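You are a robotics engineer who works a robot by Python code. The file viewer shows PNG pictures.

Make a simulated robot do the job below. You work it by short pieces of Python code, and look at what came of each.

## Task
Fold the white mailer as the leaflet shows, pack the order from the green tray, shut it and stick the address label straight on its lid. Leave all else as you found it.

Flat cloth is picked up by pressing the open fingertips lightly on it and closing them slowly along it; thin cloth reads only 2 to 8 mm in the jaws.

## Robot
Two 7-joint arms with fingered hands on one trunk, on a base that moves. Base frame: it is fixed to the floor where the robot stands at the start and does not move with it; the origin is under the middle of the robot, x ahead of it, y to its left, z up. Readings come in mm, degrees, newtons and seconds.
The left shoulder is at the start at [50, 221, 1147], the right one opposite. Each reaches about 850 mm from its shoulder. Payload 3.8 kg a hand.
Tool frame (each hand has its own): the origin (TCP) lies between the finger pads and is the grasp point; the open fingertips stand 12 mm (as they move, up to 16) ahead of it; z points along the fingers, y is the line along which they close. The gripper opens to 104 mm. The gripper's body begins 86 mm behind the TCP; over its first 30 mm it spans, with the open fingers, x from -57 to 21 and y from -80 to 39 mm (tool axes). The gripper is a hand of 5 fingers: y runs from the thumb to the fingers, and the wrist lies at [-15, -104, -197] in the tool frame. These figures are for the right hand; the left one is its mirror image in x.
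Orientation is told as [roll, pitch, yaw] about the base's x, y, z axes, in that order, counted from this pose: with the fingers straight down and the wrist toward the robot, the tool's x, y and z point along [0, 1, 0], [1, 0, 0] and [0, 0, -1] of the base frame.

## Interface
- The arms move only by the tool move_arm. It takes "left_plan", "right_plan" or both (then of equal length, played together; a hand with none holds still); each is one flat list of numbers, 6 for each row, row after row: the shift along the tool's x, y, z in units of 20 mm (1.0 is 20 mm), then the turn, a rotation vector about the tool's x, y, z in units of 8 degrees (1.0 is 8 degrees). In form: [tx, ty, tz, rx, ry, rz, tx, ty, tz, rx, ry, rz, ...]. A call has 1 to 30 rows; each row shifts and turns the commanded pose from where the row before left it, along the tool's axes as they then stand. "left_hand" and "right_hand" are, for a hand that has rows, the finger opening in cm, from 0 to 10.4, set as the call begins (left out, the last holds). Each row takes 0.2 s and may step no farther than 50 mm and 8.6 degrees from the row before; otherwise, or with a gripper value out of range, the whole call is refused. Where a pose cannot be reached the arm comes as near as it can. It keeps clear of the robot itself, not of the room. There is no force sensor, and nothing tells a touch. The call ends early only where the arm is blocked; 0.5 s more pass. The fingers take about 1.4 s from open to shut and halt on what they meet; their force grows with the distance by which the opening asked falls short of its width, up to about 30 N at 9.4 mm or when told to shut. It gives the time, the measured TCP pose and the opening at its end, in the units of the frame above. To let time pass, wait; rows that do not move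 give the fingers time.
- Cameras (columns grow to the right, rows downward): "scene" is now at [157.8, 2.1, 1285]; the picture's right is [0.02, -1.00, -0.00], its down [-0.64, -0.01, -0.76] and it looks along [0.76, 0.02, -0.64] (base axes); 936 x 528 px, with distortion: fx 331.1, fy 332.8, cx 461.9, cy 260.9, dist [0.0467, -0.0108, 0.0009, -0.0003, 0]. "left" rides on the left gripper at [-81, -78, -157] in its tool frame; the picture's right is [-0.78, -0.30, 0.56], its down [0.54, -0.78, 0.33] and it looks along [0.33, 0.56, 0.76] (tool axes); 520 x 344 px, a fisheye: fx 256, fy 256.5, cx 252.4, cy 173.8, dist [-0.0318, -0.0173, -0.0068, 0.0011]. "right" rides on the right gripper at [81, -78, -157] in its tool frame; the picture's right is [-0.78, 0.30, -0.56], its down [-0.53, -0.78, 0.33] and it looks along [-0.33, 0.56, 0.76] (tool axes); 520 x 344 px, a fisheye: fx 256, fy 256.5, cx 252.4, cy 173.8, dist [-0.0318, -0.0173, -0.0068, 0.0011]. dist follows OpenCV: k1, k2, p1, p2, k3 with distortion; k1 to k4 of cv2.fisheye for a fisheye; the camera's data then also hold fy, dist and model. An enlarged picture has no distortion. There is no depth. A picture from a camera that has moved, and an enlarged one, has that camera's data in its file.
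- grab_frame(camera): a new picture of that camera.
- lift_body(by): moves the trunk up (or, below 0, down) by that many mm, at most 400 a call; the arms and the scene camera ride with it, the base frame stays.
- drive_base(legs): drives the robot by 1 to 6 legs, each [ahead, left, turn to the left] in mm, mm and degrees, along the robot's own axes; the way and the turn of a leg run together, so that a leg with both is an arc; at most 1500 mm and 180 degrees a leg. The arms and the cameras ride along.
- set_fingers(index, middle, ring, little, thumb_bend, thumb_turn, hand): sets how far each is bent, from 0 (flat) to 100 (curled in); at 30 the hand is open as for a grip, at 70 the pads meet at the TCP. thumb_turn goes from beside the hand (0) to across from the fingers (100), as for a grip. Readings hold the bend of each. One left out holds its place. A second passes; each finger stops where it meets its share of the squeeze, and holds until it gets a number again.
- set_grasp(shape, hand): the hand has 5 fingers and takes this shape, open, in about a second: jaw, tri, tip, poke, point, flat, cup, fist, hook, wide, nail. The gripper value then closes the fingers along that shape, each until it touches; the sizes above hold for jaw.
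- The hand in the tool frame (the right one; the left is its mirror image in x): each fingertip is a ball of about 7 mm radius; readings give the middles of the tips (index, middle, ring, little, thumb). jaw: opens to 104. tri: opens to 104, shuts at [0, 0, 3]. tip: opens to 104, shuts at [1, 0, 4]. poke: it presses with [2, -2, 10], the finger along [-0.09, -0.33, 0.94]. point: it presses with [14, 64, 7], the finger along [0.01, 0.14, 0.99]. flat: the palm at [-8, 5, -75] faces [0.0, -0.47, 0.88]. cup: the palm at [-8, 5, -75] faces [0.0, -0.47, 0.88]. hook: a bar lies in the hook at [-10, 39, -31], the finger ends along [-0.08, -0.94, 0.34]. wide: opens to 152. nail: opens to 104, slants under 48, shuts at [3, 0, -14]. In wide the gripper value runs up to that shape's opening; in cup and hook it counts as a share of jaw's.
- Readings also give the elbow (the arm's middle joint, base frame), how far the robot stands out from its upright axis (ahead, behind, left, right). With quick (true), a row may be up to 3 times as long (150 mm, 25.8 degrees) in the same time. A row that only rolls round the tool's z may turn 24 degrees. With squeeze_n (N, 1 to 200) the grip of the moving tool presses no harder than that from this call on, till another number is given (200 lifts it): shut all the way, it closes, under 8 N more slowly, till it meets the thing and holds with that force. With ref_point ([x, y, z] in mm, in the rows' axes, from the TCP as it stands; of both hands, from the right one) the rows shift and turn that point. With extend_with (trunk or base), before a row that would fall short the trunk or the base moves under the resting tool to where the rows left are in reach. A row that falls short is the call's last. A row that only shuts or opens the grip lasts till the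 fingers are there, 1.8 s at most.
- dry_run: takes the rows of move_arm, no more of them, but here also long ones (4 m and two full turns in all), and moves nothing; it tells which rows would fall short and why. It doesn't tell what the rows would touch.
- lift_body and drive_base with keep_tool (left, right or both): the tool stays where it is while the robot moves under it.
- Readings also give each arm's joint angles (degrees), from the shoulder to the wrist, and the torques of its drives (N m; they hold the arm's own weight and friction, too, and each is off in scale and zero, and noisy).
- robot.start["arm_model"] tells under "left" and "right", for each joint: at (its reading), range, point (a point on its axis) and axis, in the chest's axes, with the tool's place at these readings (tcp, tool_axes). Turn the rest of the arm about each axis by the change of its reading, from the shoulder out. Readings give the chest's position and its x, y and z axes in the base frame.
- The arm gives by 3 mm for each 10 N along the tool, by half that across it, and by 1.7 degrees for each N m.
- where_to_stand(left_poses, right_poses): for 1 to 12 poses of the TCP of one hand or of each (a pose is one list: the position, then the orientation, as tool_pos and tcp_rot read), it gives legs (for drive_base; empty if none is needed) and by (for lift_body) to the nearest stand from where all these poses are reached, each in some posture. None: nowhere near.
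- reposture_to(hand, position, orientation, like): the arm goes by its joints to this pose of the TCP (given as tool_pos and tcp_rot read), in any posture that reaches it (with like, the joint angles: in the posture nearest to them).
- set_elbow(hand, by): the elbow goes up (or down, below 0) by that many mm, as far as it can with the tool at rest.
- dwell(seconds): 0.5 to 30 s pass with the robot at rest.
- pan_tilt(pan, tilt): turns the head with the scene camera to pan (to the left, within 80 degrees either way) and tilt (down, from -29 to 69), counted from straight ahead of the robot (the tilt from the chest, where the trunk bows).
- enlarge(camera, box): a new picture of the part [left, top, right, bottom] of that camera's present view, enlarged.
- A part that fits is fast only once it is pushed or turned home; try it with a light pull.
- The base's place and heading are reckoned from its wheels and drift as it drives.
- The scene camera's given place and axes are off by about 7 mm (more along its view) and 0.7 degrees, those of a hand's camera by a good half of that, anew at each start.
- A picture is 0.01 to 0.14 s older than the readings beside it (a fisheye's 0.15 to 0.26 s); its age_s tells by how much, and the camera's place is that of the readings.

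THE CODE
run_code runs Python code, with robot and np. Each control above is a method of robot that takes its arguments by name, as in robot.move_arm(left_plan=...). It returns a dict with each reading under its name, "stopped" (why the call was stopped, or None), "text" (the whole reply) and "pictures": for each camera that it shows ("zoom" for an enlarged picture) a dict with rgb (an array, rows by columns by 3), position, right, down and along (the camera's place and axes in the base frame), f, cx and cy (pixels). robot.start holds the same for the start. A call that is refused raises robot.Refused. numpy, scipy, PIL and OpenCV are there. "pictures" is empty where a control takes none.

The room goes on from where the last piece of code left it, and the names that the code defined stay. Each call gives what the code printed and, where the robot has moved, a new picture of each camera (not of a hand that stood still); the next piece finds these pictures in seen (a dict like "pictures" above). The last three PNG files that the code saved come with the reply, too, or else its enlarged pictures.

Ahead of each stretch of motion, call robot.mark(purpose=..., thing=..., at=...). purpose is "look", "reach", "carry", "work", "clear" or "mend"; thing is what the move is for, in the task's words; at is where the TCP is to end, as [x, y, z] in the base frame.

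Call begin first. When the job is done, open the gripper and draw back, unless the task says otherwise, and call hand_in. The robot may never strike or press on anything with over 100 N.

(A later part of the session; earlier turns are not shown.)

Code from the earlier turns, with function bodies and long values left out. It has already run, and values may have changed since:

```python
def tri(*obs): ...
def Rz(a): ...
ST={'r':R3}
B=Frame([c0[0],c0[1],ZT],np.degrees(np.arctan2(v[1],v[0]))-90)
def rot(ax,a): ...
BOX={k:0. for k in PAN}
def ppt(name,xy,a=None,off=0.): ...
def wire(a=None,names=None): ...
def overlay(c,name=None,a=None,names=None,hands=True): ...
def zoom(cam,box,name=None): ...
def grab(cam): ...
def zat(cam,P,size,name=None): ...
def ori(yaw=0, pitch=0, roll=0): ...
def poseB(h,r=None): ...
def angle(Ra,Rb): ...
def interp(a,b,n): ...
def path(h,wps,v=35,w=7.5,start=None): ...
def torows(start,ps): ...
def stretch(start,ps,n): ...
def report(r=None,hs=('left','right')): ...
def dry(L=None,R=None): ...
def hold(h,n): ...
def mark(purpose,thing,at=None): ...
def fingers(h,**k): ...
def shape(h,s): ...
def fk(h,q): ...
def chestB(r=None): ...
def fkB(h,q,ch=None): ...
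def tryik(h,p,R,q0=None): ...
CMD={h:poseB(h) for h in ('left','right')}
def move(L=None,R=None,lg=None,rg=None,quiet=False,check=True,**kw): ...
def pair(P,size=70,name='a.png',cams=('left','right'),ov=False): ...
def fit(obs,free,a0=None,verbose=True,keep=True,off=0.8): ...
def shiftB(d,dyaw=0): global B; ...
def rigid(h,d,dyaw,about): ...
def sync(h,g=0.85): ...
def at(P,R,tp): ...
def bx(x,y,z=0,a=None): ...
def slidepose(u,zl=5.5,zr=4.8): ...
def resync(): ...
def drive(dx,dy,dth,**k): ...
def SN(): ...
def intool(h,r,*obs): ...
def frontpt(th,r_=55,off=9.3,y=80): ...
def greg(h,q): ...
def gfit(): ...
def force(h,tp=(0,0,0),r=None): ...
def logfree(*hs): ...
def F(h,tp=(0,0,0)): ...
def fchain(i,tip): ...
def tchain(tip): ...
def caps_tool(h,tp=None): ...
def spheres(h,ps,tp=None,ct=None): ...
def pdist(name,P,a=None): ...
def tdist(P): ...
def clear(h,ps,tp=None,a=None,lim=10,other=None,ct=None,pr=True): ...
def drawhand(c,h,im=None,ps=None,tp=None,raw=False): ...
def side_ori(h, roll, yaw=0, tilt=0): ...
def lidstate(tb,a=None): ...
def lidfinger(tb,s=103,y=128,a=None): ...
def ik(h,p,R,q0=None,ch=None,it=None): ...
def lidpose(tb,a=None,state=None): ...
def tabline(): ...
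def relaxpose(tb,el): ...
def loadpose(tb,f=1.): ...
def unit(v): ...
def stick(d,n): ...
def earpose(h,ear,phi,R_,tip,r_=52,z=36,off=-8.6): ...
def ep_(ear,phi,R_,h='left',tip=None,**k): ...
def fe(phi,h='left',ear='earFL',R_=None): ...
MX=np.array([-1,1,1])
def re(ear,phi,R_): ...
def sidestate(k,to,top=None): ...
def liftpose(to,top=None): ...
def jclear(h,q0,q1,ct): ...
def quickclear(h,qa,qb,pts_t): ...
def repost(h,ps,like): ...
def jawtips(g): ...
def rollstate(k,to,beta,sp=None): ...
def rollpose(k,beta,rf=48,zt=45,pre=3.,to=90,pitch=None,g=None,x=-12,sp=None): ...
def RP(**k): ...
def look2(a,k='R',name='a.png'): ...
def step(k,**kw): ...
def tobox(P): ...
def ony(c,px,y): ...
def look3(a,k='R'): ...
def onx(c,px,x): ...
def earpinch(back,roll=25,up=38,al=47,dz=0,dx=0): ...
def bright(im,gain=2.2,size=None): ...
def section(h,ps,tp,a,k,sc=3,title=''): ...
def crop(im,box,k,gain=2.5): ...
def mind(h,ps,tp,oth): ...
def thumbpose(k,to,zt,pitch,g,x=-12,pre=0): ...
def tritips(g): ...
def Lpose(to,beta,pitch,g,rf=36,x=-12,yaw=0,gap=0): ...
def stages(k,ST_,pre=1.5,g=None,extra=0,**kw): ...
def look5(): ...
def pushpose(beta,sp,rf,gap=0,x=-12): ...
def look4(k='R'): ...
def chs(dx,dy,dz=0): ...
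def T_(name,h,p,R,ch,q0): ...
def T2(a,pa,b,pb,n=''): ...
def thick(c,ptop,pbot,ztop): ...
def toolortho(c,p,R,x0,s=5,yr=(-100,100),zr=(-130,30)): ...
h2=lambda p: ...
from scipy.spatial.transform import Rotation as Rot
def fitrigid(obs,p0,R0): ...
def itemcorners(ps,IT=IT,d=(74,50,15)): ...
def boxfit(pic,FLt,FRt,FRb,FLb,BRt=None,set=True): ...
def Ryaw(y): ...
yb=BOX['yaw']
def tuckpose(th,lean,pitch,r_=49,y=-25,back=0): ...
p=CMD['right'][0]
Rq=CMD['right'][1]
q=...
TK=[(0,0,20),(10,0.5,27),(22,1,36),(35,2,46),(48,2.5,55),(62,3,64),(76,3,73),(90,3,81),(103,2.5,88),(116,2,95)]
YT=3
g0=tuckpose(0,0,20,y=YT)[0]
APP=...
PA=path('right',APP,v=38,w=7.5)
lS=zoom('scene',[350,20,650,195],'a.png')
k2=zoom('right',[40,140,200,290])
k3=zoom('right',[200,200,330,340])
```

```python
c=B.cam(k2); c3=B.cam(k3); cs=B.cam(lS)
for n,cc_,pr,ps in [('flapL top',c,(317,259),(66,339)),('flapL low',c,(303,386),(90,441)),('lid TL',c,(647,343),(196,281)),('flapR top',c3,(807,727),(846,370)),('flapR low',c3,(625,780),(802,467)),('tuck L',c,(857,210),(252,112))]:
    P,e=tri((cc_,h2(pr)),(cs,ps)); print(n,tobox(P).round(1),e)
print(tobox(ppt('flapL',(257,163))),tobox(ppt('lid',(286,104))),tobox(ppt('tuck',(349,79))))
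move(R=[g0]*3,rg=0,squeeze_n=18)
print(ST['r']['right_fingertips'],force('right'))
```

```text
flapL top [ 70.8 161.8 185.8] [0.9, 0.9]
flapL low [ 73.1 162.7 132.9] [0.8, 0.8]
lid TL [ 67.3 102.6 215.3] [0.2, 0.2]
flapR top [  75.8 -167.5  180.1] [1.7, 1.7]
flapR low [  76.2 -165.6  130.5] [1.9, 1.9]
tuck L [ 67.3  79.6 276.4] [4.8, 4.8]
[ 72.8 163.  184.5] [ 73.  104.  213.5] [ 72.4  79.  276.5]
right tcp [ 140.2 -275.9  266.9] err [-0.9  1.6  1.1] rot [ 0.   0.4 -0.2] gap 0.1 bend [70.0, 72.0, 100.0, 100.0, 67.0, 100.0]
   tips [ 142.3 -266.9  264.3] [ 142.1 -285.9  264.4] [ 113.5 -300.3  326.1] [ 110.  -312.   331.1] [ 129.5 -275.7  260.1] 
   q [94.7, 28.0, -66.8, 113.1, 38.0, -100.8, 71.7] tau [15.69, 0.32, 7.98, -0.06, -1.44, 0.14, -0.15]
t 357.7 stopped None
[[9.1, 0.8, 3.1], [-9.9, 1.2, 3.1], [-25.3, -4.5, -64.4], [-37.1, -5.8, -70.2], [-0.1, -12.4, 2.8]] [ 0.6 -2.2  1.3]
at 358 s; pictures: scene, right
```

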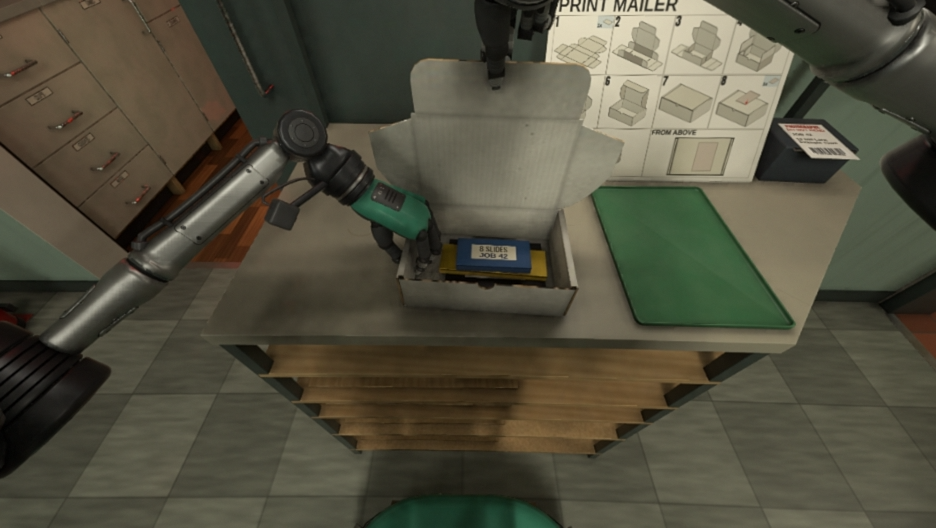

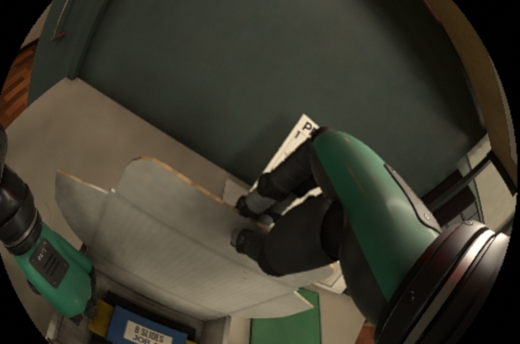

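```python
def tuckpose(th,lean,pitch,r_=48.5,y=3,back=0,tp=(0,-5.7,3.0)):
    a=dict(BOX); a.update(tuck=th,lid=BOX['lid']+lean)
    P=ppt('tuck',(286+r_,y),a,0.0); R=ori(yb,pitch)
    return (P-R@(np.array(tp)+np.array([0,0,back])),R),a
TK=[(5,1.5,22),(13,1.5,28),(22,1.5,35),(31,2,42),(40,2,49),(49,2.5,56),(58,3,62),(67,3,68),(76,3,73),(85,3,78),(94,3,83),(102,2.5,87),(109,2,91),(116,2,95)]
mark('work','front tuck of the lid (fold it in)',tuckpose(*TK[-1])[0][0])
move(R=[tuckpose(*t)[0] for t in TK[:6]])
print(ST['r']['right_fingertips'],force('right'),force('left'))
lS=zoom('scene',[350,40,650,330],'a.png')
```

```text
right tcp [  97.5 -274.8  255.3] err [-1.5  1.5  5.8] rot [ 0.7 -0.2  0.2] gap 0.1 bend [70.0, 71.0, 100.0, 100.0, 67.0, 100.0]
   tips [ 101.2 -264.7  253.6] [ 100.5 -282.7  253.5] [  40.1 -299.7  287.9] [  35.1 -310.9  290.1] [  93.5 -273.2  243.6] 
   q [92.2, 32.9, -89.4, 134.7, -8.8, -104.7, 88.2] tau [9.36, -0.25, 4.34, 0.76, 0.07, 0.31, -0.16]
t 359.4 stopped None
[[10.2, 0.4, 3.9], [-7.8, 0.4, 3.6], [-26.0, -4.2, -65.5], [-37.3, -4.9, -70.6], [1.4, -12.0, 3.2]] [ 1.6  0.7 -6.1] [-1.2  1.3  1.8]
at 359 s; pictures: scene, right, a.png
```

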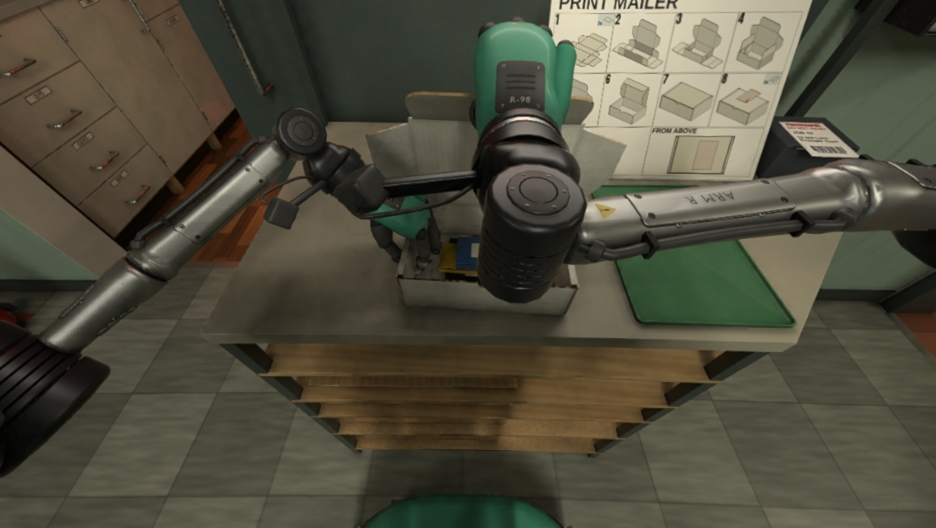

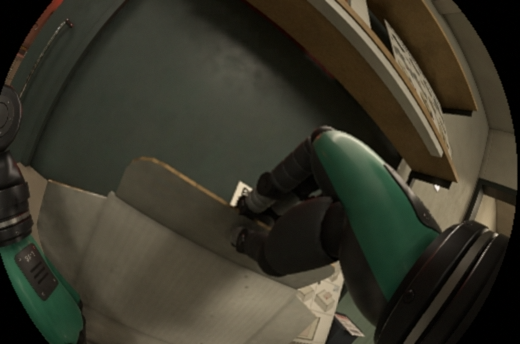

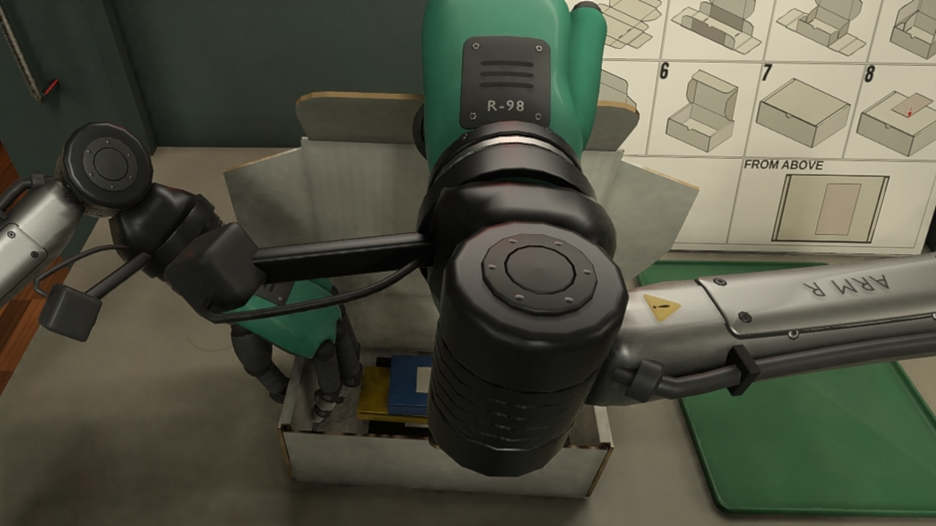

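```python
PP=[tuckpose(*t)[0] for t in TK[6:]]
PP=[(p_+np.array([0,0,-min(4,1+i)]),R_) for i,(p_,R_) in enumerate(PP)]
move(R=PP)
t_fold=ST['r']['t']
print(ST['r']['right_fingertips'],force('right'),force('left'))
lS=zoom('scene',[350,80,650,330],'a.png')
lL=grab('left'); bright(lL['rgb'],1.6,(1040,688)).save('b.png')
```

```text
right tcp [  89.3 -275.9  199.1] err [-2.4  0.1  7.5] rot [ 0.7 -0.8  0.2] gap 0.1 bend [70.0, 71.0, 100.0, 100.0, 67.0, 100.0]
   tips [  92.2 -267.1  200.1] [  93.3 -284.2  201.7] [  23.9 -300.1  188. ] [  18.6 -311.3  186.7] [  93.7 -274.5  187.5] 
   q [71.5, 29.9, -105.2, 114.1, -74.8, -103.7, 98.2] tau [7.98, -0.97, 3.31, 2.18, 1.2, 0.96, -0.09]
t 361.4 stopped None
[[8.9, 0.6, 2.8], [-8.1, 2.3, 4.5], [-26.0, -4.2, -65.5], [-37.3, -4.9, -70.6], [1.4, -12.0, 3.2]] [ 3.   2.6 -9.8] [-1.6  0.5  2.3]
at 361 s; pictures: scene, right, a.png, b.png
```

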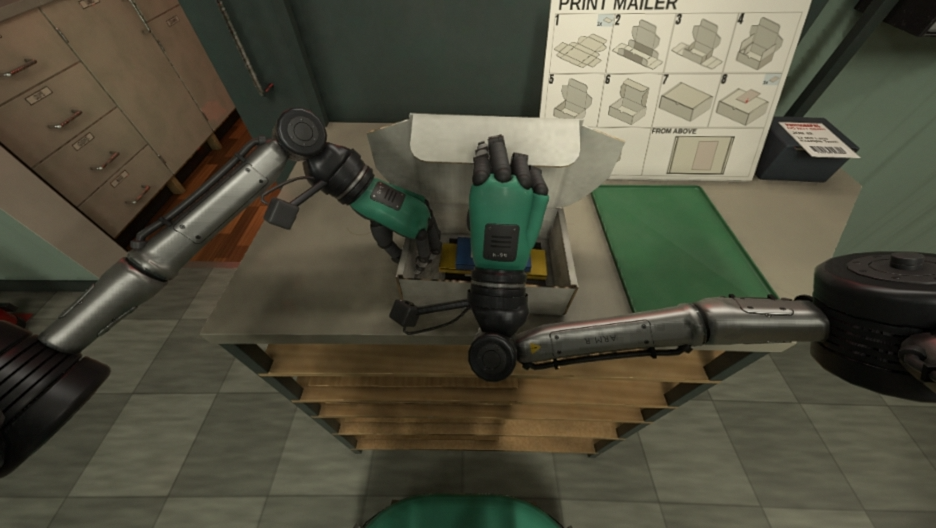

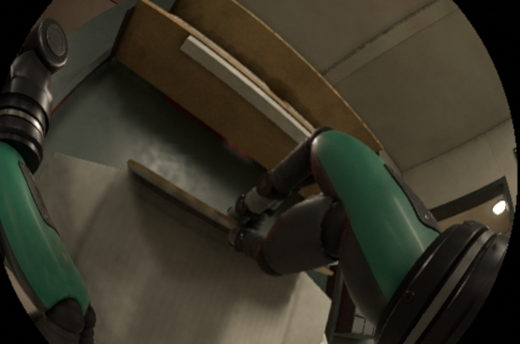

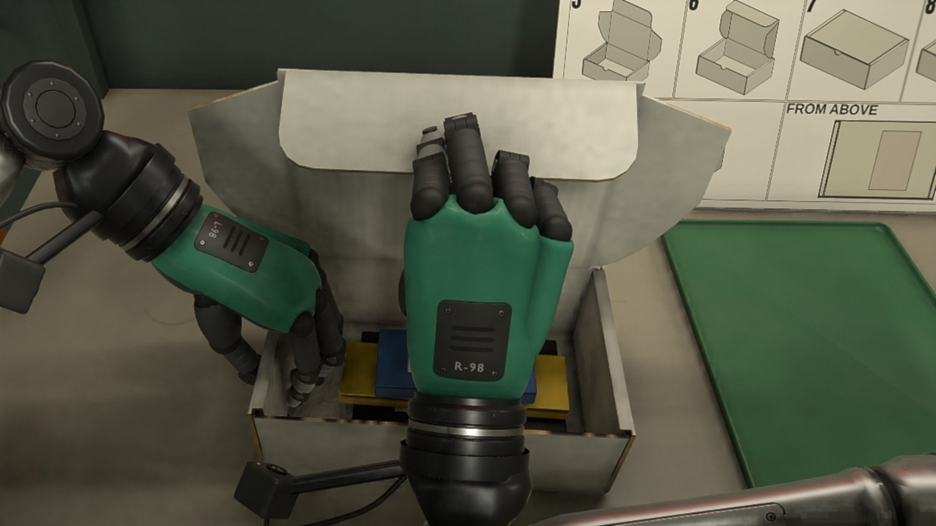

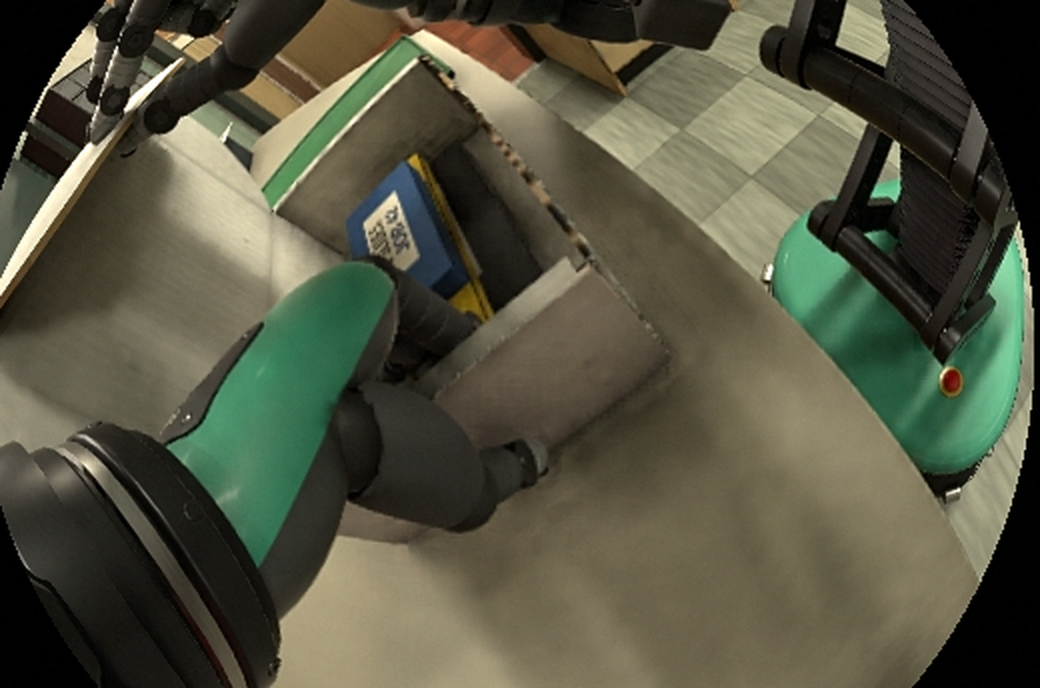

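```python
obs=[(lS,(279,69),'lid',(287,105.5),0),(lS,(643,84),'lid',(287,-105.5),0),(lS,(312,167),'tuck',(349,79),-1),(lS,(598,179),'tuck',(349,-79),-1),(lS,(188,111),'flapL',(257,164.5)),(lS,(731,130),'flapR',(257,-164.5))]
a=dict(BOX); a.update(tuck=112,lid=3)
r_=fit(obs,['lid','tuck'],a0=a,keep=False); print(r_ if not isinstance(r_,dict) else {k:round(r_[k],1) for k in ('lid','tuck')})
```

```text
{'lid': 2.9, 'tuck': 112.7} res [2.9 2.1 1.4 1.1 2.  1.9]
{'lid': 2.9, 'tuck': 112.7}
at 361 s; pictures: none, as the robot has not moved
```

```python
r=robot.dwell(seconds=11); ST['r']=r; print(force('right'),poseB('right')[0])
r=robot.dwell(seconds=11); ST['r']=r; print(force('right'),poseB('right')[0])
lS=zoom('scene',[350,80,650,330],'a.png')
```

```text
[ 0.9  0.1 -8. ] [  89.1 -274.8  197.3]
[ 1.3 -0.1 -6.8] [  89.4 -274.5  197.3]
at 383 s; pictures: scene, right, a.png
```

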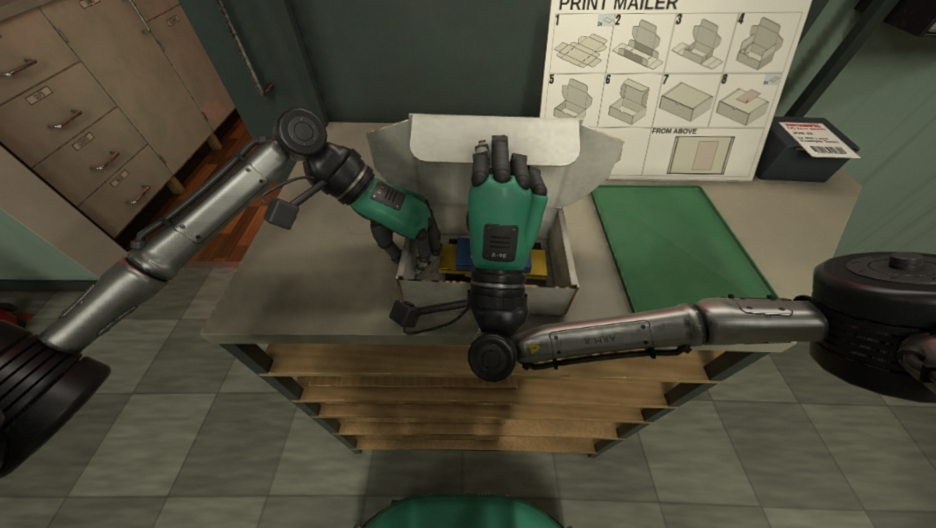

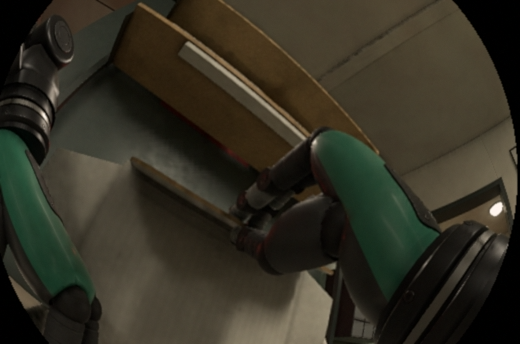

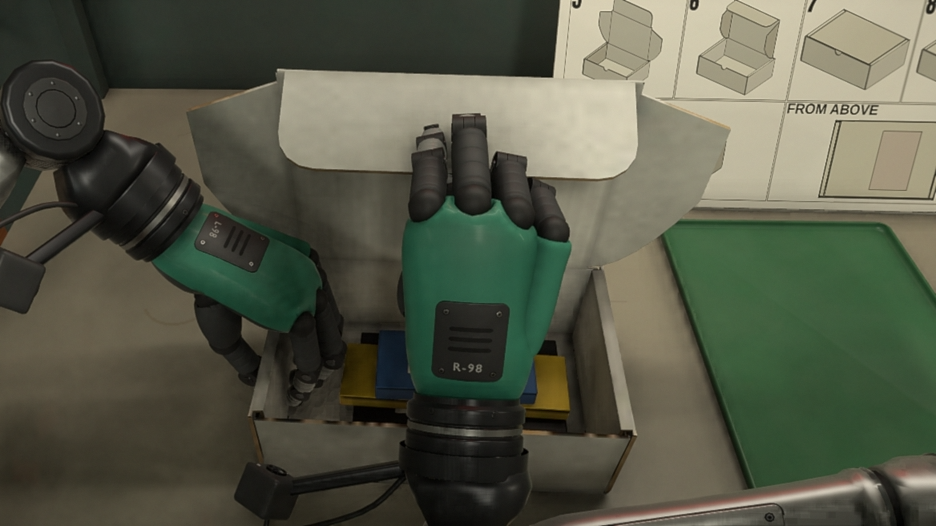

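```python
p,R=CMD['right']
mark('clear','front tuck of the lid',p+np.array([-5,0,14]))
move(R=[(p+np.array([0,0,5.]),R),(p+np.array([-1,0,9.]),R),(p+np.array([-3,0,12.]),R),(p+np.array([-4,0,14.]),R)],rg=5.5)
print(force('right'))
lS=zoom('scene',[350,80,650,330],'a.png')
```

```text
right tcp [  87.9 -275.1  207.2] err [0.3 1.  1.6] rot [0.  0.2 0. ] gap 49.9 bend [49.0, 50.0, 97.0, 97.0, 53.0, 100.0]
   tips [  89.2 -266.2  241.1] [  88.8 -283.8  240.8] [  29.5 -298.6  194.8] [  24.3 -309.2  193.6] [  93.7 -275.6  171.6] 
   q [65.8, 31.6, -98.2, 116.4, -77.4, -98.2, 94.7] tau [12.32, -1.0, 6.36, 4.25, -0.84, -0.06, -0.01]
t 384.8 stopped None
[-0.1 -0.5 -0. ]
at 385 s; pictures: scene, right, a.png
```

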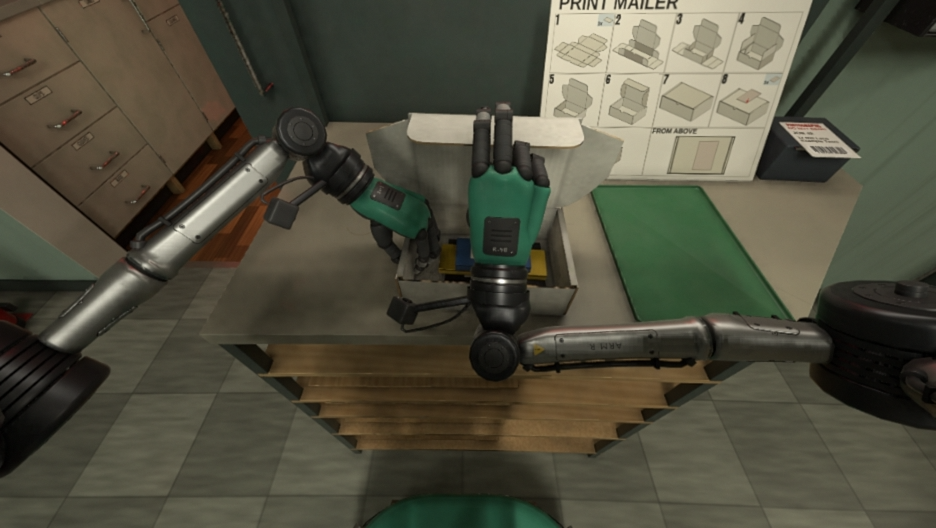

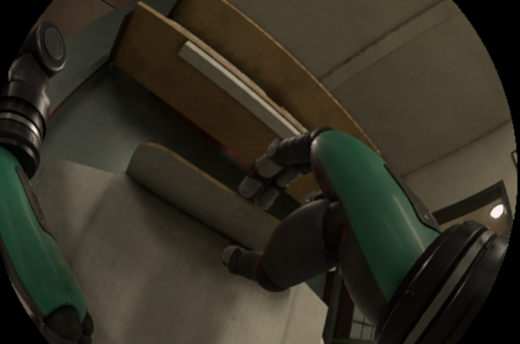

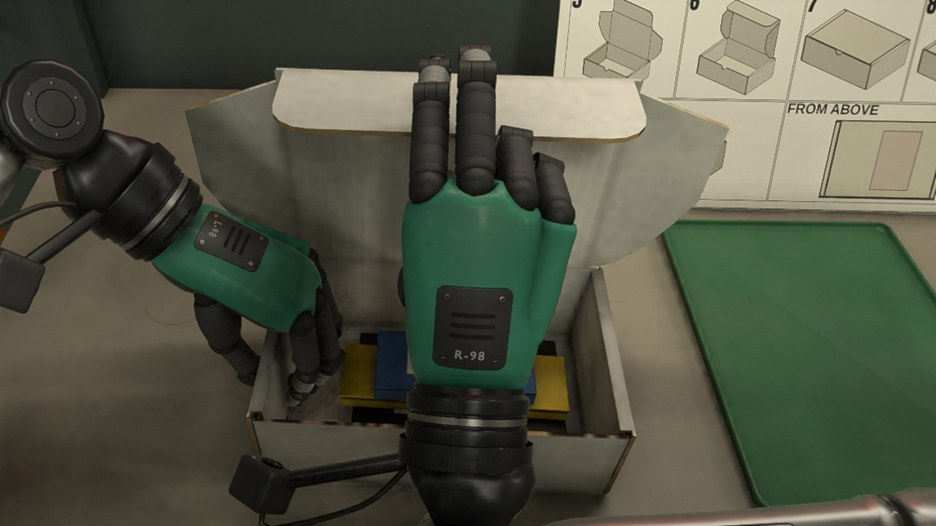

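```python
lS=zoom('scene',[350,80,650,330],'a.png')
obs=[(lS,(276,68),'lid',(287,105.5),0),(lS,(641,83),'lid',(287,-105.5),0),(lS,(304,128),'tuck',(349,79),-1),(lS,(606,139),'tuck',(349,-79),-1),(lS,(186,110),'flapL',(257,164.5)),(lS,(729,128),'flapR',(257,-164.5))]
a=dict(BOX); a.update(tuck=90,lid=3)
r_=fit(obs,['lid','tuck'],a0=a,keep=False)
```

```text
{'lid': 2.0, 'tuck': 89.4} res [1.1 2.4 0.4 1.6 0.7 1.2]
at 385 s; pictures: a.png
```

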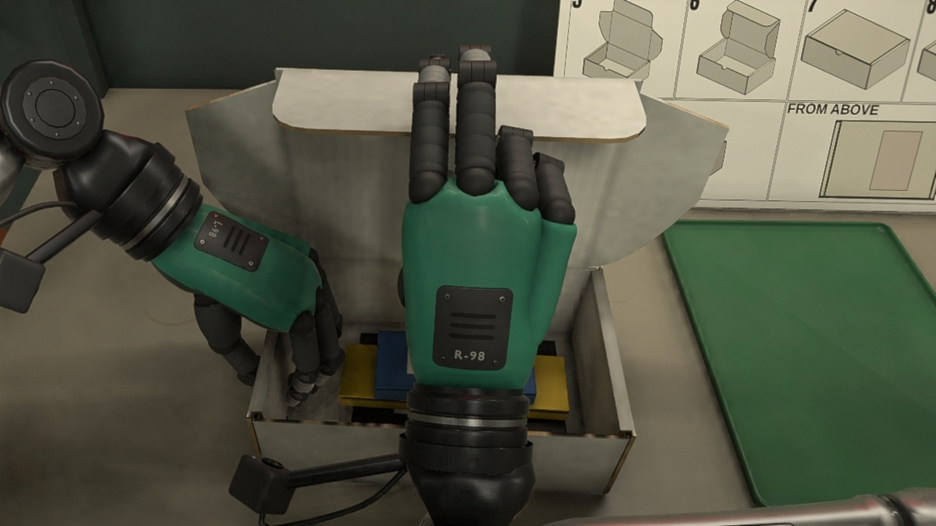

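```python
BOX.update(lid=2.0,tuck=89.4,flapL=0.5,flapR=0)
SG={'right':-1,'left':1}
def hs_ori(h,hd,beta=0,yaw=None):
    s=SG[h]; hd,beta=np.radians(hd),np.radians(beta)
    z=np.array([np.cos(hd)*np.cos(beta),-s*np.sin(hd)*np.cos(beta),-np.sin(beta)]); y=np.array([np.sin(hd),s*np.cos(hd),0])
    return Rz(BOX['yaw'] if yaw is None else yaw)@np.column_stack([np.cross(y,z),y,z])
def TT(h,g): 
    t=tritips(g); return t if h=='right' else t*MX
def flappose(h,phi,alpha,hd,beta=0,s=100,w=46,tp=(0,-3,3),out=0,a0=None):
    a=dict(BOX if a0 is None else a0); a.update(lid=180-a['back']-alpha,flapL=phi,flapR=phi)
    P=ppt('flapL' if h=='left' else 'flapR',(142+s,SG[h]*(104+w+out)),a,0.0); R=hs_ori(h,hd,beta,a['yaw'])
    return (P-R@np.array(tp,float),R),a
B2=dict(BOX); B2.update(x=BOX['x']+55,yaw=0,y=-280)
for h,q in (('right',np.array([30,40,-10,100,60,-60,-20.])),('left',np.array([30,40,-10,100,60,-60,-20.]))):
  for t in [(0,88,70),(30,88,52),(60,88,40),(94,88,30),(94,70,30),(94,60,30),(94,50,30),(94,42,30)]:
    ps,a=flappose(h,*t,a0=B2); q,e1,e2,Pj=ik(h,*ps,q); print(h,t,ps[0].round(),q.round().astype(int),round(e1,1),'elb',Pj[3].round(),'wr',Pj[5].round(),end=' '); clear(h,ps,TT(h,2),a=a,lim=12)
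```

```text
right (0, 88, 70) [ 197. -434.  169.] [ 17  11  11 108  70 -47  41] 0.0 elb [-267. -545.   22.] wr [  32. -583.  154.]    right flapR/thumb3 -3, flapR/middle3 2, flapR/index3 3, flapR/index2 8, flapR/thumb2 8, flapR/middle2 9
right (30, 88, 52) [ 173. -428.  169.] [  6  -2   9 124  37 -38  58] 0.0 elb [-322. -479.    6.] wr [ -31. -519.  154.]    right flapR/thumb3 -3, flapR/middle3 3, flapR/index3 3, flapR/thumb2 5, flapR/index2 10
right (60, 88, 40) [ 155. -411.  168.] [ -1  -9  -1 130   4 -32  78] 0.0 elb [-359. -440.    9.] wr [ -63. -458.  153.]    right flapR/thumb3 -3, flapR/thumb2 2, flapR/middle3 3, flapR/index3 3
right (94, 88, 30) [ 149. -385.  168.] [ -3 -10 -13 130 -37 -32 110] 0.0 elb [-370. -427.   13.] wr [ -74. -393.  153.]    right flapR/thumb3 -7, flapR/index3 0, flapR/middle3 1, flapR/thumb2 2
right (94, 70, 30) [ 121. -385.  148.] [-10  -4 -16 133 -46 -32 122] 0.0 elb [-402. -457.   13.] wr [-102. -393.  133.]    right flapR/thumb3 -8, flapR/thumb2 0, flapR/index3 0, flapR/middle3 1
right (94, 60, 30) [ 108. -385.  133.] [-13  -2 -16 133 -51 -30 129] 0.0 elb [-419. -468.   16.] wr [-115. -393.  118.]    right flapR/thumb3 -8, flapR/thumb2 -2, flapR/index3 0, flapR/middle3 1
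right (94, 50, 30) [  99. -385.  117.] [-16  -2 -16 132 -56 -27 134] 0.0 elb [-435. -469.   21.] wr [-125. -393.  102.]    right flapR/thumb3 -8, flapR/thumb2 -4, flapR/index3 0, flapR/middle3 1, outR/little3 7, spR/little3 8, outR/little2 8, spR/little2 8, front/little3 10
right (94, 42, 30) [  93. -385.  102.] [-18  -3 -16 131 -61 -25 139] 0.0 elb [-445. -465.   25.] wr [-130. -393.   87.]    right flapR/thumb3 -8, flapR/thumb2 -5, flapR/index3 0, flapR/middle3 1, outR/ring2 3, spR/ring2 3, outR/ring3 3, spR/ring3 4, outR/little3 5
left (0, 88, 70) [ 197. -126.  169.] [ 19   7   5 107  64 -46  43] 0.0 elb [-268.   -1.   21.] wr [ 32.  23. 154.]    left flapL/thumb3 -3, flapL/middle3 2, flapL/index3 3, flapL/index2 8, flapL/thumb2 8, flapL/middle2 9
left (30, 88, 52) [ 173. -132.  169.] [  8  -4   1 122  30 -37  61] 0.0 elb [-325.  -62.    8.] wr [-31. -41. 154.]    left flapL/thumb3 -3, flapL/middle3 3, flapL/index3 3, flapL/thumb2 5, flapL/index2 10
left (60, 88, 40) [ 155. -149.  168.] [  1 -10  -9 127  -6 -31  85] 0.0 elb [-360.  -97.   11.] wr [ -63. -102.  153.]    left flapL/thumb3 -3, flapL/thumb2 2, flapL/middle3 3, flapL/index3 3
left (94, 88, 30) [ 149. -175.  168.] [  0  -9 -21 125 -47 -35 119] 0.0 elb [-364.  -99.   11.] wr [ -74. -167.  153.]    left flapL/thumb3 -7, flapL/index3 0, flapL/middle3 1, flapL/thumb2 2
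left (94, 70, 30) [ 121. -175.  148.] [ -5  -3 -24 128 -54 -36 129] 0.0 elb [-392.  -70.    9.] wr [-102. -167.  133.]    left flapL/thumb3 -8, flapL/thumb2 0, flapL/index3 0, flapL/middle3 1
left (94, 60, 30) [ 108. -175.  133.] [ -8  -1 -25 128 -59 -35 135] 0.0 elb [-408.  -61.   11.] wr [-115. -167.  118.]    left flapL/thumb3 -8, flapL/thumb2 -2, flapL/index3 0, flapL/middle3 1
left (94, 50, 30) [  99. -175.  117.] [-11  -1 -25 128 -63 -33 140] 0.0 elb [-423.  -60.   15.] wr [-124. -167.  102.]    left flapL/thumb3 -8, flapL/thumb2 -4, flapL/index3 0, flapL/middle3 1, outL/little3 7, spL/little3 8, outL/little2 8, spL/little2 8, front/little3 10
left (94, 42, 30) [  93. -175.  102.] [-14  -1 -24 127 -68 -30 144] 0.0 elb [-435.  -62.   18.] wr [-130. -167.   87.]    left flapL/thumb3 -8, flapL/thumb2 -5, flapL/index3 0, flapL/middle3 1, outL/ring2 3, spL/ring2 3, outL/ring3 3, spL/ring3 4, outL/little3 5
at 385 s; pictures: none, as the robot has not moved
```

```python
for hd in (20,26):
  for beta in (0,12,22):
    for al in (52,44):
        ps,a=flappose('right',92,al,hd,beta,s=100,w=49,tp=(0,0,3),a0=B2); print(hd,beta,al,end=' '); clear('right',ps,TT('right',2),a=a,lim=14)
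print('open')
for beta in (0,12,22):
    ps,a=flappose('right',92,48,24,beta,s=100,w=49,tp=(0,0,3),a0=B2); a['flapR']=87; print(beta,end=' '); clear('right',ps,TT('right',26),a=a,lim=14)
```

```text
20 0 52    right flapR/thumb3 -2, flapR/index3 -1, flapR/middle3 -1, flapR/thumb2 1, outR/little2 3, spR/little2 3, outR/little3 4, spR/little3 4, front/little2 6
20 0 44    right flapR/thumb3 -3, outR/little2 -3, flapR/index3 -1, outR/little3 -1, outR/ring2 -1, spR/ring2 -1, flapR/thumb2 -1, flapR/middle3 -1, front/little2 -0
20 12 52    right flapR/thumb3 -3, flapR/index3 -2, flapR/thumb2 -1, flapR/middle3 0, flapR/index2 10, tuck/thumb2 12, flapR/middle2 14
20 12 44    right flapR/thumb3 -3, flapR/index3 -2, flapR/thumb2 -1, flapR/middle3 0, outR/little2 5, outR/little3 6, tuck/thumb2 7, front/little2 7, spR/little2 8
20 22 52    right flapR/index3 -2, flapR/thumb3 -2, flapR/thumb2 -1, flapR/middle3 1, tuck/thumb2 6, flapR/index2 9, tuck/thumb1 10
20 22 44    right flapR/index3 -2, flapR/thumb3 -2, flapR/thumb2 -1, tuck/thumb2 1, flapR/middle3 1, tuck/thumb1 5, flapR/index2 9, tuck/thumb3 12
26 0 52    right flapR/thumb3 -4, flapR/index3 -2, flapR/middle3 -1, flapR/thumb2 0, outR/little2 6, spR/little2 6, outR/little3 6, spR/little3 7, front/little3 8
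26 0 44    right flapR/thumb3 -4, flapR/index3 -2, flapR/thumb2 -1, flapR/middle3 -1, outR/ring2 1, spR/ring2 1, outR/little2 1, outR/ring3 2, spR/ring3 2
26 12 52    right flapR/thumb3 -4, flapR/index3 -3, flapR/thumb2 -2, flapR/middle3 -0, flapR/index2 10, tuck/thumb2 14, flapR/middle2 14
26 12 44    right flapR/thumb3 -4, flapR/index3 -3, flapR/thumb2 -2, flapR/middle3 -0, outR/little2 8, tuck/thumb2 9, outR/little3 9, spR/little2 9, outR/ring2 10
26 22 52    right flapR/thumb3 -4, flapR/index3 -3, flapR/thumb2 -2, flapR/middle3 0, tuck/thumb2 8, flapR/index2 9, tuck/thumb1 12
26 22 44    right flapR/thumb3 -4, flapR/index3 -3, flapR/thumb2 -2, flapR/middle3 0, tuck/thumb2 3, tuck/thumb1 8, flapR/index2 9, tuck/thumb3 12
open
0    right outR/little2 1, spR/little2 1, outR/little3 1, spR/little3 2, front/little2 3, front/little3 4, earFR/little2 4, earFR/little3 5, flapR/middle3 6
12    right flapR/index3 5, tuck/thumb2 6, flapR/middle3 6, outR/little2 10, spR/little2 11, outR/little3 12, tuck/thumb3 12, front/little2 13, spR/little3 13
22    right tuck/thumb2 0, flapR/index3 5, flapR/middle3 7, tuck/thumb1 8, tuck/thumb3 9
at 385 s; pictures: none, as the robot has not moved
```

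```python
pL,RL=CMD['left']; tgtL=(pL+np.array([55.,0,0.3]),Rz(3)@RL)
B2=dict(BOX); B2.update(x=BOX['x']+55,yaw=-1)
preR=flappose('right',0,88,70,12,w=49,tp=(0,0,3),out=48,a0=B2)[0]
p,R=CMD['right']
from scipy.spatial.transform import Slerp
def sl(Ra,Rb,t): return Slerp([0,1],Rot.from_matrix([Ra,Rb]))(t).as_matrix()
W=[(p+np.array([-30,-10,4.]),R),(np.array([62.,-370,208]),sl(R,preR[1],.3)),(np.array([110.,-470,188]),sl(R,preR[1],.68)),(preR[0]+np.array([-30,-10,2]),sl(R,preR[1],.9)),preR]
PR=path('right',W,v=32,w=8); n=len(PR); print(n,angle(R,preR[1]))
PL=interp(CMD['left'],tgtL,9); PL+= [PL[-1]]*(n-9)
q=np.array(ST['r']['right_joint angles'])
for i,ps in enumerate(PR):
    a=dict(BOX); a['x']+=55*min(1,(i+1)/9)
    q,e1,e2,Pj=ik('right',*ps,q); print(ps[0].round(),q.round().astype(int),round(e1,1),end=' '); clear('right',ps,tritips(50),a=a,lim=20)
print(dry(PL,PR))
# left hand's way out
preL=flappose('left',0,88,70,12,w=49,tp=(0,0,3),out=48,a0=B2)[0]
p,R=tgtL
WL=[(p+np.array([-8,0,35.]),R),(p+np.array([-25,4,72.]),Rz(3)@ori(-97,14)),(p+np.array([-35,55,100.]),sl(R,preL[1],.3))]
print(angle(R,preL[1]))
for ps in path('left',WL,v=18,start=tgtL): print(ps[0].round(),end=' '); clear('left',ps,jawtips(24)*MX,a=B2,lim=14)
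```

```text
17 106.92528093557603
[  58. -286.  210.] [ 54  35 -90 122 -86 -93  91] 0.0    right 
[  59. -303.  209.] [ 47  39 -83 127 -85 -88  95] 0.0    right 
[  59. -320.  209.] [ 42  43 -78 131 -82 -84  99] 0.0    right 
[  60. -336.  209.] [ 39  47 -73 135 -77 -81 104] 0.0    right 
[  61. -353.  208.] [ 35  52 -69 139 -72 -78 109] 0.0    right 
[  62. -370.  208.] [ 33  57 -64 143 -66 -76 115] 0.0    right 
[  70. -387.  205.] [ 35  63 -63 143 -60 -74 124] 2.8    right 
[  78. -403.  201.] [ 39  70 -65 143 -54 -70 135] 5.2    right 
[  86. -420.  198.] [ 43  77 -66 143 -49 -65 145] 5.2    right 
[  94. -437.  195.] [ 44  84 -64 143 -43 -58 154] 2.1    right 
[ 102. -453.  191.] [ 45  89 -62 142 -40 -50 163] 0.0    right 
[ 110. -470.  188.] [ 72  93 -87 139 -39 -40 171] 0.1    right 
[ 127. -478.  183.] [ 134   94 -146  133  -33  -28  171] 0.9    right 
[ 144. -486.  177.] [ 137   93 -146  128  -24  -19  171] 3.7    right 
[ 161. -493.  172.] [  1  79  -7 120  -7  -7 155] 0.1    right 
[ 176. -488.  171.] [ 23  80 -28 115  14  -3 141] 0.0    right 
[ 191. -483.  170.] [ 56  80 -62 110  24   1 138] 0.0    right 
right hand would fall short: row 8, 9, 10, 11, 12 (row 8: joint 4 at its end (1 is at the shoulder); short by 19.0 mm and 7.0 degrees; another posture of the arm reaches the last pose; with extend_with the robot looks for a place from which the rows are in reach)
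left fingertips at the last pose, as now bent (base frame): [[635.0, 782.0, 865.0], [647.0, 777.0, 867.0], [666.0, 769.0, 870.0], [679.0, 761.0, 881.0], [647.0, 796.0, 864.0]]
right fingertips at the last pose, as now bent (base frame): [[616.0, 447.0, 1030.0], [614.0, 445.0, 1013.0], [539.0, 428.0, 1010.0], [534.0, 423.0, 1000.0], [564.0, 494.0, 1022.0]]
127.3496088523129
[ 115. -166.   33.]    left earBL/ring3 7, inL/index3 7, earBL/middle3 7, earFL/index3 8, outL/thumb3 8, inL/middle3 8, earFL/middle3 9, inL/ring3 9, earBL/little3 10
[ 111. -166.   51.]    left earBL/ring3 7, inL/index3 7, earFL/index3 8, outL/thumb3 8, inL/middle3 8, earFL/middle3 8, inL/ring3 10, earBL/little3 10, earBL/middle3 10
[ 105. -165.   63.]    left inL/index3 6, earFL/index3 7, inL/middle3 7, inL/ring3 8, spL/index3 8, earFL/middle3 9, spL/ring3 9, outL/thumb3 9, spL/middle3 9
[  99. -163.   75.]    left spL/index3 6, inL/index3 6, spL/middle3 7, inL/middle3 7, spL/ring3 9, inL/ring3 9, earFL/index3 9, outL/thumb3 10, spL/thumb3 10
[  94. -162.   88.]    left outL/thumb3 14, spL/thumb3 14, spL/index3 14, inL/index3 14
[  92. -152.   93.]    left 
[  90. -142.   99.]    left 
[  88. -131.  105.]    left 
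[  86. -121.  110.]    left 
[  84. -111.  116.]    left
at 385 s; pictures: scene
```

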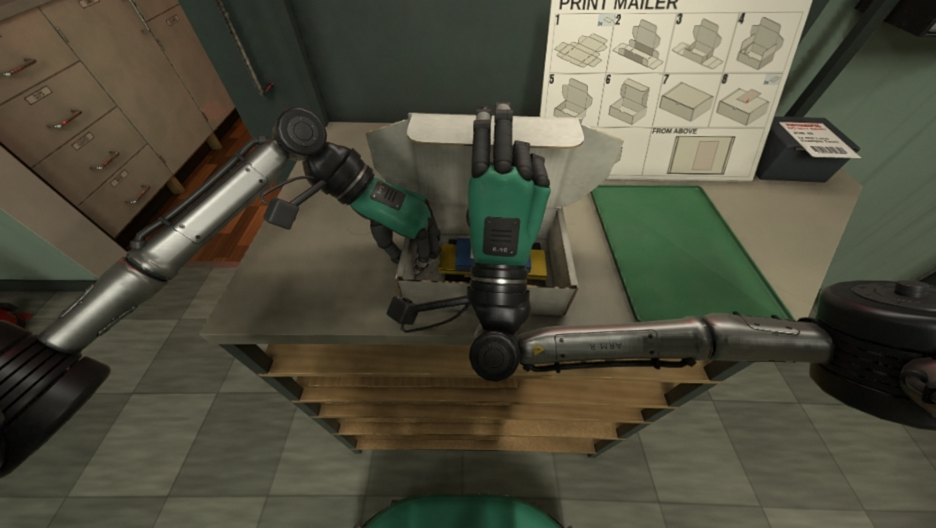

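```python
WR={'right':np.array([-15,-104,-197.]),'left':np.array([15,-104,-197.])}
def wristpath(h,a,b,n,bulge=(0,0,0),rp=1.0):
    wa=a[0]+a[1]@WR[h]; wb=b[0]+b[1]@WR[h]; out=[]
    for i in range(1,n+1):
        t=i/n; R=sl(a[1],b[1],t**rp); w=wa+(wb-wa)*t+np.array(bulge,float)*4*t*(1-t)
        out.append((w-R@WR[h],R))
    return out
st=CMD['right']; s1=(st[0]+np.array([-12,-4,3.]),st[1])
pre0=flappose('right',0,88,70,12,w=49,tp=(0,0,3),out=55,a0=B2)[0]
PR=[s1]+wristpath('right',s1,pre0,15,bulge=(-28,-12,-25),rp=1.0); n=len(PR)
PL=interp(CMD['left'],tgtL,7); PL+= [PL[-1]]*(n-7)
q=np.array(ST['r']['right_joint angles'])
for i,ps in enumerate(PR):
    a=dict(BOX); a['x']+=55*min(1,(i+1)/7)
    q,e1,e2,Pj=ik('right',*ps,q); print(ps[0].round(),q.round().astype(int),round(e1,1),Pj[5].round(),end=' '); clear('right',ps,tritips(50),a=a,lim=25)
print(dry(PL,PR))
```

```text
[  76. -280.  209.] [ 56  33 -90 119 -84 -92  92] 0.0 [-112. -290.   87.]    right tuck/index3 21, tuck/middle3 22
[  86. -305.  196.] [ 49  38 -83 122 -82 -87 100] 0.0 [-110. -316.   88.]    right tuck/middle3 7, tuck/index3 8, tuck/index2 19, tuck/middle2 19
[  95. -327.  184.] [ 45  43 -78 124 -79 -83 107] 0.0 [-107. -341.   90.]    right tuck/middle3 -6, tuck/index3 -4, tuck/middle2 5, tuck/index2 8, tuck/ring1 23, tuck/ring2 24
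[ 105. -348.  173.] [ 42  48 -74 126 -75 -79 115] 0.0 [-103. -366.   93.]    right tuck/index3 -5, tuck/middle3 -3, tuck/middle2 -2, tuck/index2 -2, tuck/index1 21, tuck/middle1 22
[ 114. -366.  163.] [ 39  52 -70 127 -70 -75 122] 0.0 [ -98. -391.   97.]    right tuck/index2 2, tuck/index3 4, tuck/middle2 12, tuck/middle3 14, tuck/index1 21
[ 123. -384.  154.] [ 37  56 -66 128 -65 -70 129] 0.0 [ -92. -416.  101.]    right tuck/index2 18, tuck/index3 19
[ 131. -399.  147.] [ 34  60 -62 129 -61 -65 136] 0.0 [ -85. -439.  107.]    right 
[ 139. -413.  141.] [ 31  63 -55 129 -56 -58 142] 0.0 [ -77. -463.  113.]    right flapR/middle3 24
[ 147. -425.  137.] [ 24  65 -46 128 -52 -50 147] 0.0 [ -68. -486.  121.]    right flapR/middle3 14, flapR/index3 18, flapR/middle2 21, flapR/index2 24
[ 154. -437.  135.] [ 15  64 -33 127 -46 -40 147] 0.0 [ -58. -509.  129.]    right flapR/index3 8, flapR/middle3 10, flapR/index2 16, flapR/middle2 21
[ 160. -447.  135.] [  7  60 -20 125 -36 -29 142] 0.0 [ -47. -531.  138.]    right flapR/index3 6, flapR/middle3 15, flapR/index2 18
[ 167. -457.  137.] [  6  60 -15 123 -22 -22 135] 0.0 [ -35. -553.  148.]    right flapR/index3 13, flapR/middle3 23
[ 173. -466.  141.] [  8  63 -14 120  -7 -17 131] 0.0 [ -22. -574.  159.]    right flapR/index3 23
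[ 179. -474.  148.] [ 12  68 -17 117   7 -11 129] 0.0 [  -8. -595.  170.]    right 
[ 185. -482.  158.] [ 22  75 -27 113  22  -5 126] 0.0 [   7. -616.  183.]    right 
[ 191. -490.  170.] [ 15  62  -9 109  89 -20  57] 0.0 [  23. -636.  196.]    right 
every row is in reach
left fingertips at the last pose, as now bent (base frame): [[635.0, 782.0, 865.0], [646.0, 777.0, 867.0], [666.0, 769.0, 870.0], [678.0, 761.0, 881.0], [647.0, 796.0, 864.0]]
right fingertips at the last pose, as now bent (base frame): [[613.0, 441.0, 1030.0], [611.0, 438.0, 1013.0], [536.0, 422.0, 1010.0], [531.0, 417.0, 1000.0], [561.0, 488.0, 1022.0]]
at 385 s; pictures: scene
```

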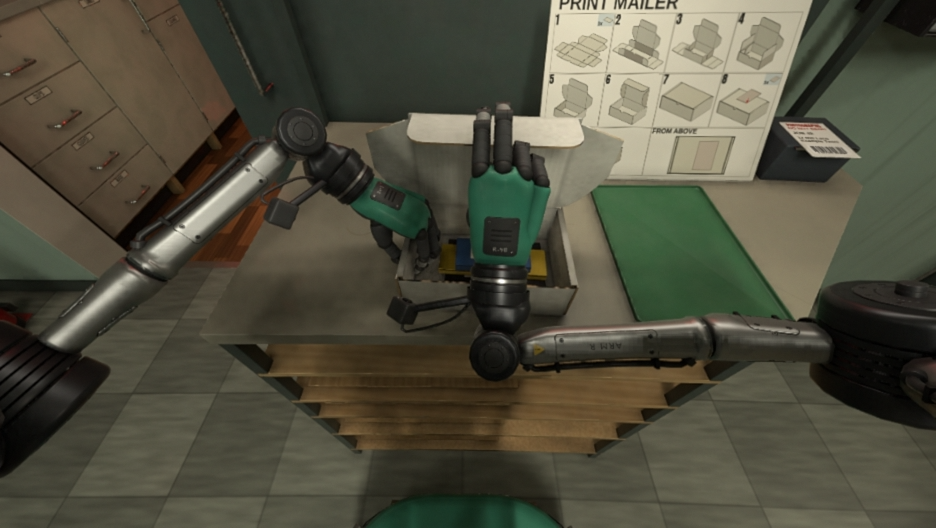

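```python
s1=(st[0]+np.array([-14,-36,4.]),st[1])
PR=interp(st,s1,4)+wristpath('right',s1,pre0,14,bulge=(-30,-30,5),rp=1.0); n=len(PR)
PL=interp(CMD['left'],tgtL,7); PL+= [PL[-1]]*(n-7)
q=np.array(ST['r']['right_joint angles'])
for i,ps in enumerate(PR):
    a=dict(BOX); a['x']+=55*min(1,(i+1)/7)
    q,e1,e2,Pj=ik('right',*ps,q); print(ps[0].round(),q.round().astype(int),round(e1,1),Pj[5].round(),end=' '); clear('right',ps,tritips(50),a=a,lim=25)
print(dry(PL,PR))
```

```text
[  84. -285.  207.] [ 56  34 -90 118 -83 -92  94] 0.0 [-104. -295.   85.]    right tuck/index3 18, tuck/middle3 18, tuck/index2 25
[  81. -294.  208.] [ 50  36 -84 120 -86 -87  94] 0.0 [-107. -304.   86.]    right tuck/index3 21, tuck/middle3 21
[  77. -303.  209.] [ 46  37 -80 121 -89 -84  94] 0.0 [-111. -313.   87.]    right 
[  74. -312.  210.] [ 42  39 -77 123 -90 -82  95] 0.0 [-114. -322.   88.]    right 
[  84. -341.  204.] [ 39  45 -72 127 -85 -79 102] 0.0 [-112. -352.   97.]    right 
[  94. -366.  198.] [ 36  50 -68 130 -79 -77 110] 0.0 [-109. -381.  106.]    right tuck/index3 21, tuck/middle3 24
[ 104. -389.  192.] [ 34  56 -63 132 -73 -73 118] 0.0 [-105. -409.  115.]    right tuck/index3 23
[ 114. -409.  186.] [ 33  61 -59 133 -66 -69 126] 0.0 [ -99. -436.  123.]    right 
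[ 123. -426.  180.] [ 30  66 -55 133 -60 -64 134] 0.0 [ -93. -461.  131.]    right 
[ 132. -441.  174.] [ 27  70 -49 133 -54 -58 141] 0.0 [ -85. -486.  140.]    right 
[ 140. -453.  169.] [ 21  72 -40 132 -49 -51 147] 0.0 [ -76. -509.  147.]    right 
[ 148. -463.  165.] [ 10  71 -25 130 -44 -41 149] 0.0 [ -65. -530.  155.]    right 
[ 156. -471.  162.] [  2  65 -12 128 -33 -29 142] 0.0 [ -54. -551.  162.]    right 
[ 163. -478.  161.] [  1  64  -8 125 -19 -22 135] 0.0 [ -41. -571.  170.]    right 
[ 170. -483.  161.] [  4  66  -8 122  -5 -16 131] 0.0 [ -27. -589.  177.]    right 
[ 177. -486.  162.] [  9  70 -12 118   9 -11 128] 0.0 [ -11. -606.  183.]    right 
[ 184. -489.  165.] [ 21  76 -25 114  24  -5 126] 0.0 [   5. -621.  190.]    right 
[ 191. -490.  170.] [ 59  81 -65 109  26   3 136] 0.0 [  23. -636.  196.]    right 
every row is in reach
left fingertips at the last pose, as now bent (base frame): [[635.0, 782.0, 865.0], [646.0, 777.0, 867.0], [666.0, 769.0, 870.0], [678.0, 761.0, 881.0], [647.0, 796.0, 864.0]]
right fingertips at the last pose, as now bent (base frame): [[613.0, 441.0, 1030.0], [611.0, 438.0, 1013.0], [536.0, 422.0, 1010.0], [531.0, 417.0, 1000.0], [561.0, 488.0, 1022.0]]
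at 385 s; pictures: scene
```

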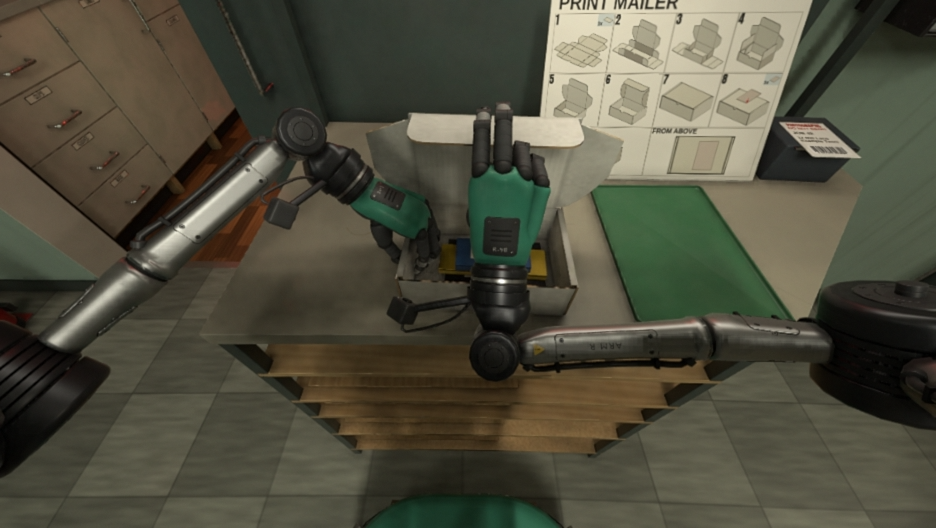

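```python
s1=(st[0]+np.array([-10,-40,4.]),st[1])
mark('carry','white mailer (slide it farther in, for room to shut it)',tgtL[0])
move(interp(CMD['left'],tgtL,7),interp(st,s1,7))
print(ST['r']['left_fingertips'],force('left'))
lS=zoom('scene',[350,80,650,330],'a.png')
```

```text
left tcp [ 118.  -165.    16.5] err [-0.7  1.1  0.7] rot [0.2 0.2 0.2] gap 5.9 bend [70.0, 71.0, 70.0, 71.0, 67.0, 100.0]
   tips [ 110.8 -173.2   12.2] [ 129.1 -173.5   15.6] [ 144.3 -175.    18.9] [ 160.3 -176.2   29.4] [ 118.9 -155.1   13.6] 
   q [56.7, 29.9, -42.5, 82.6, 86.4, -85.6, -59.6] tau [14.62, 1.97, 5.91, 4.63, 0.56, 0.37, 0.12]
right tcp [  77.3 -314.3  210.8] err [-0.4  1.8  1.2] rot [ 0.   0.1 -0.1] gap 55.2 bend [48.0, 49.0, 95.0, 96.0, 49.0, 100.0]
   tips [  78.2 -306.8  245.9] [  78.3 -323.3  246. ] [  22.4 -337.8  199.3] [  15.7 -348.3  197.2] [  83.1 -314.8  175.2] 
   q [65.2, 40.0, -98.6, 122.7, -79.0, -97.6, 96.4] tau [10.57, 0.13, 6.44, 4.09, -0.91, 0.05, 0.02]
t 387.5 stopped None
[[-6.6, 8.5, 4.8], [11.7, 7.7, 1.2], [26.9, 8.3, -2.2], [42.8, 8.9, -12.9], [0.2, -10.1, 2.4]] [ 0.2  0.1 -0.6]
at 387 s; pictures: scene, right, left, a.png
```

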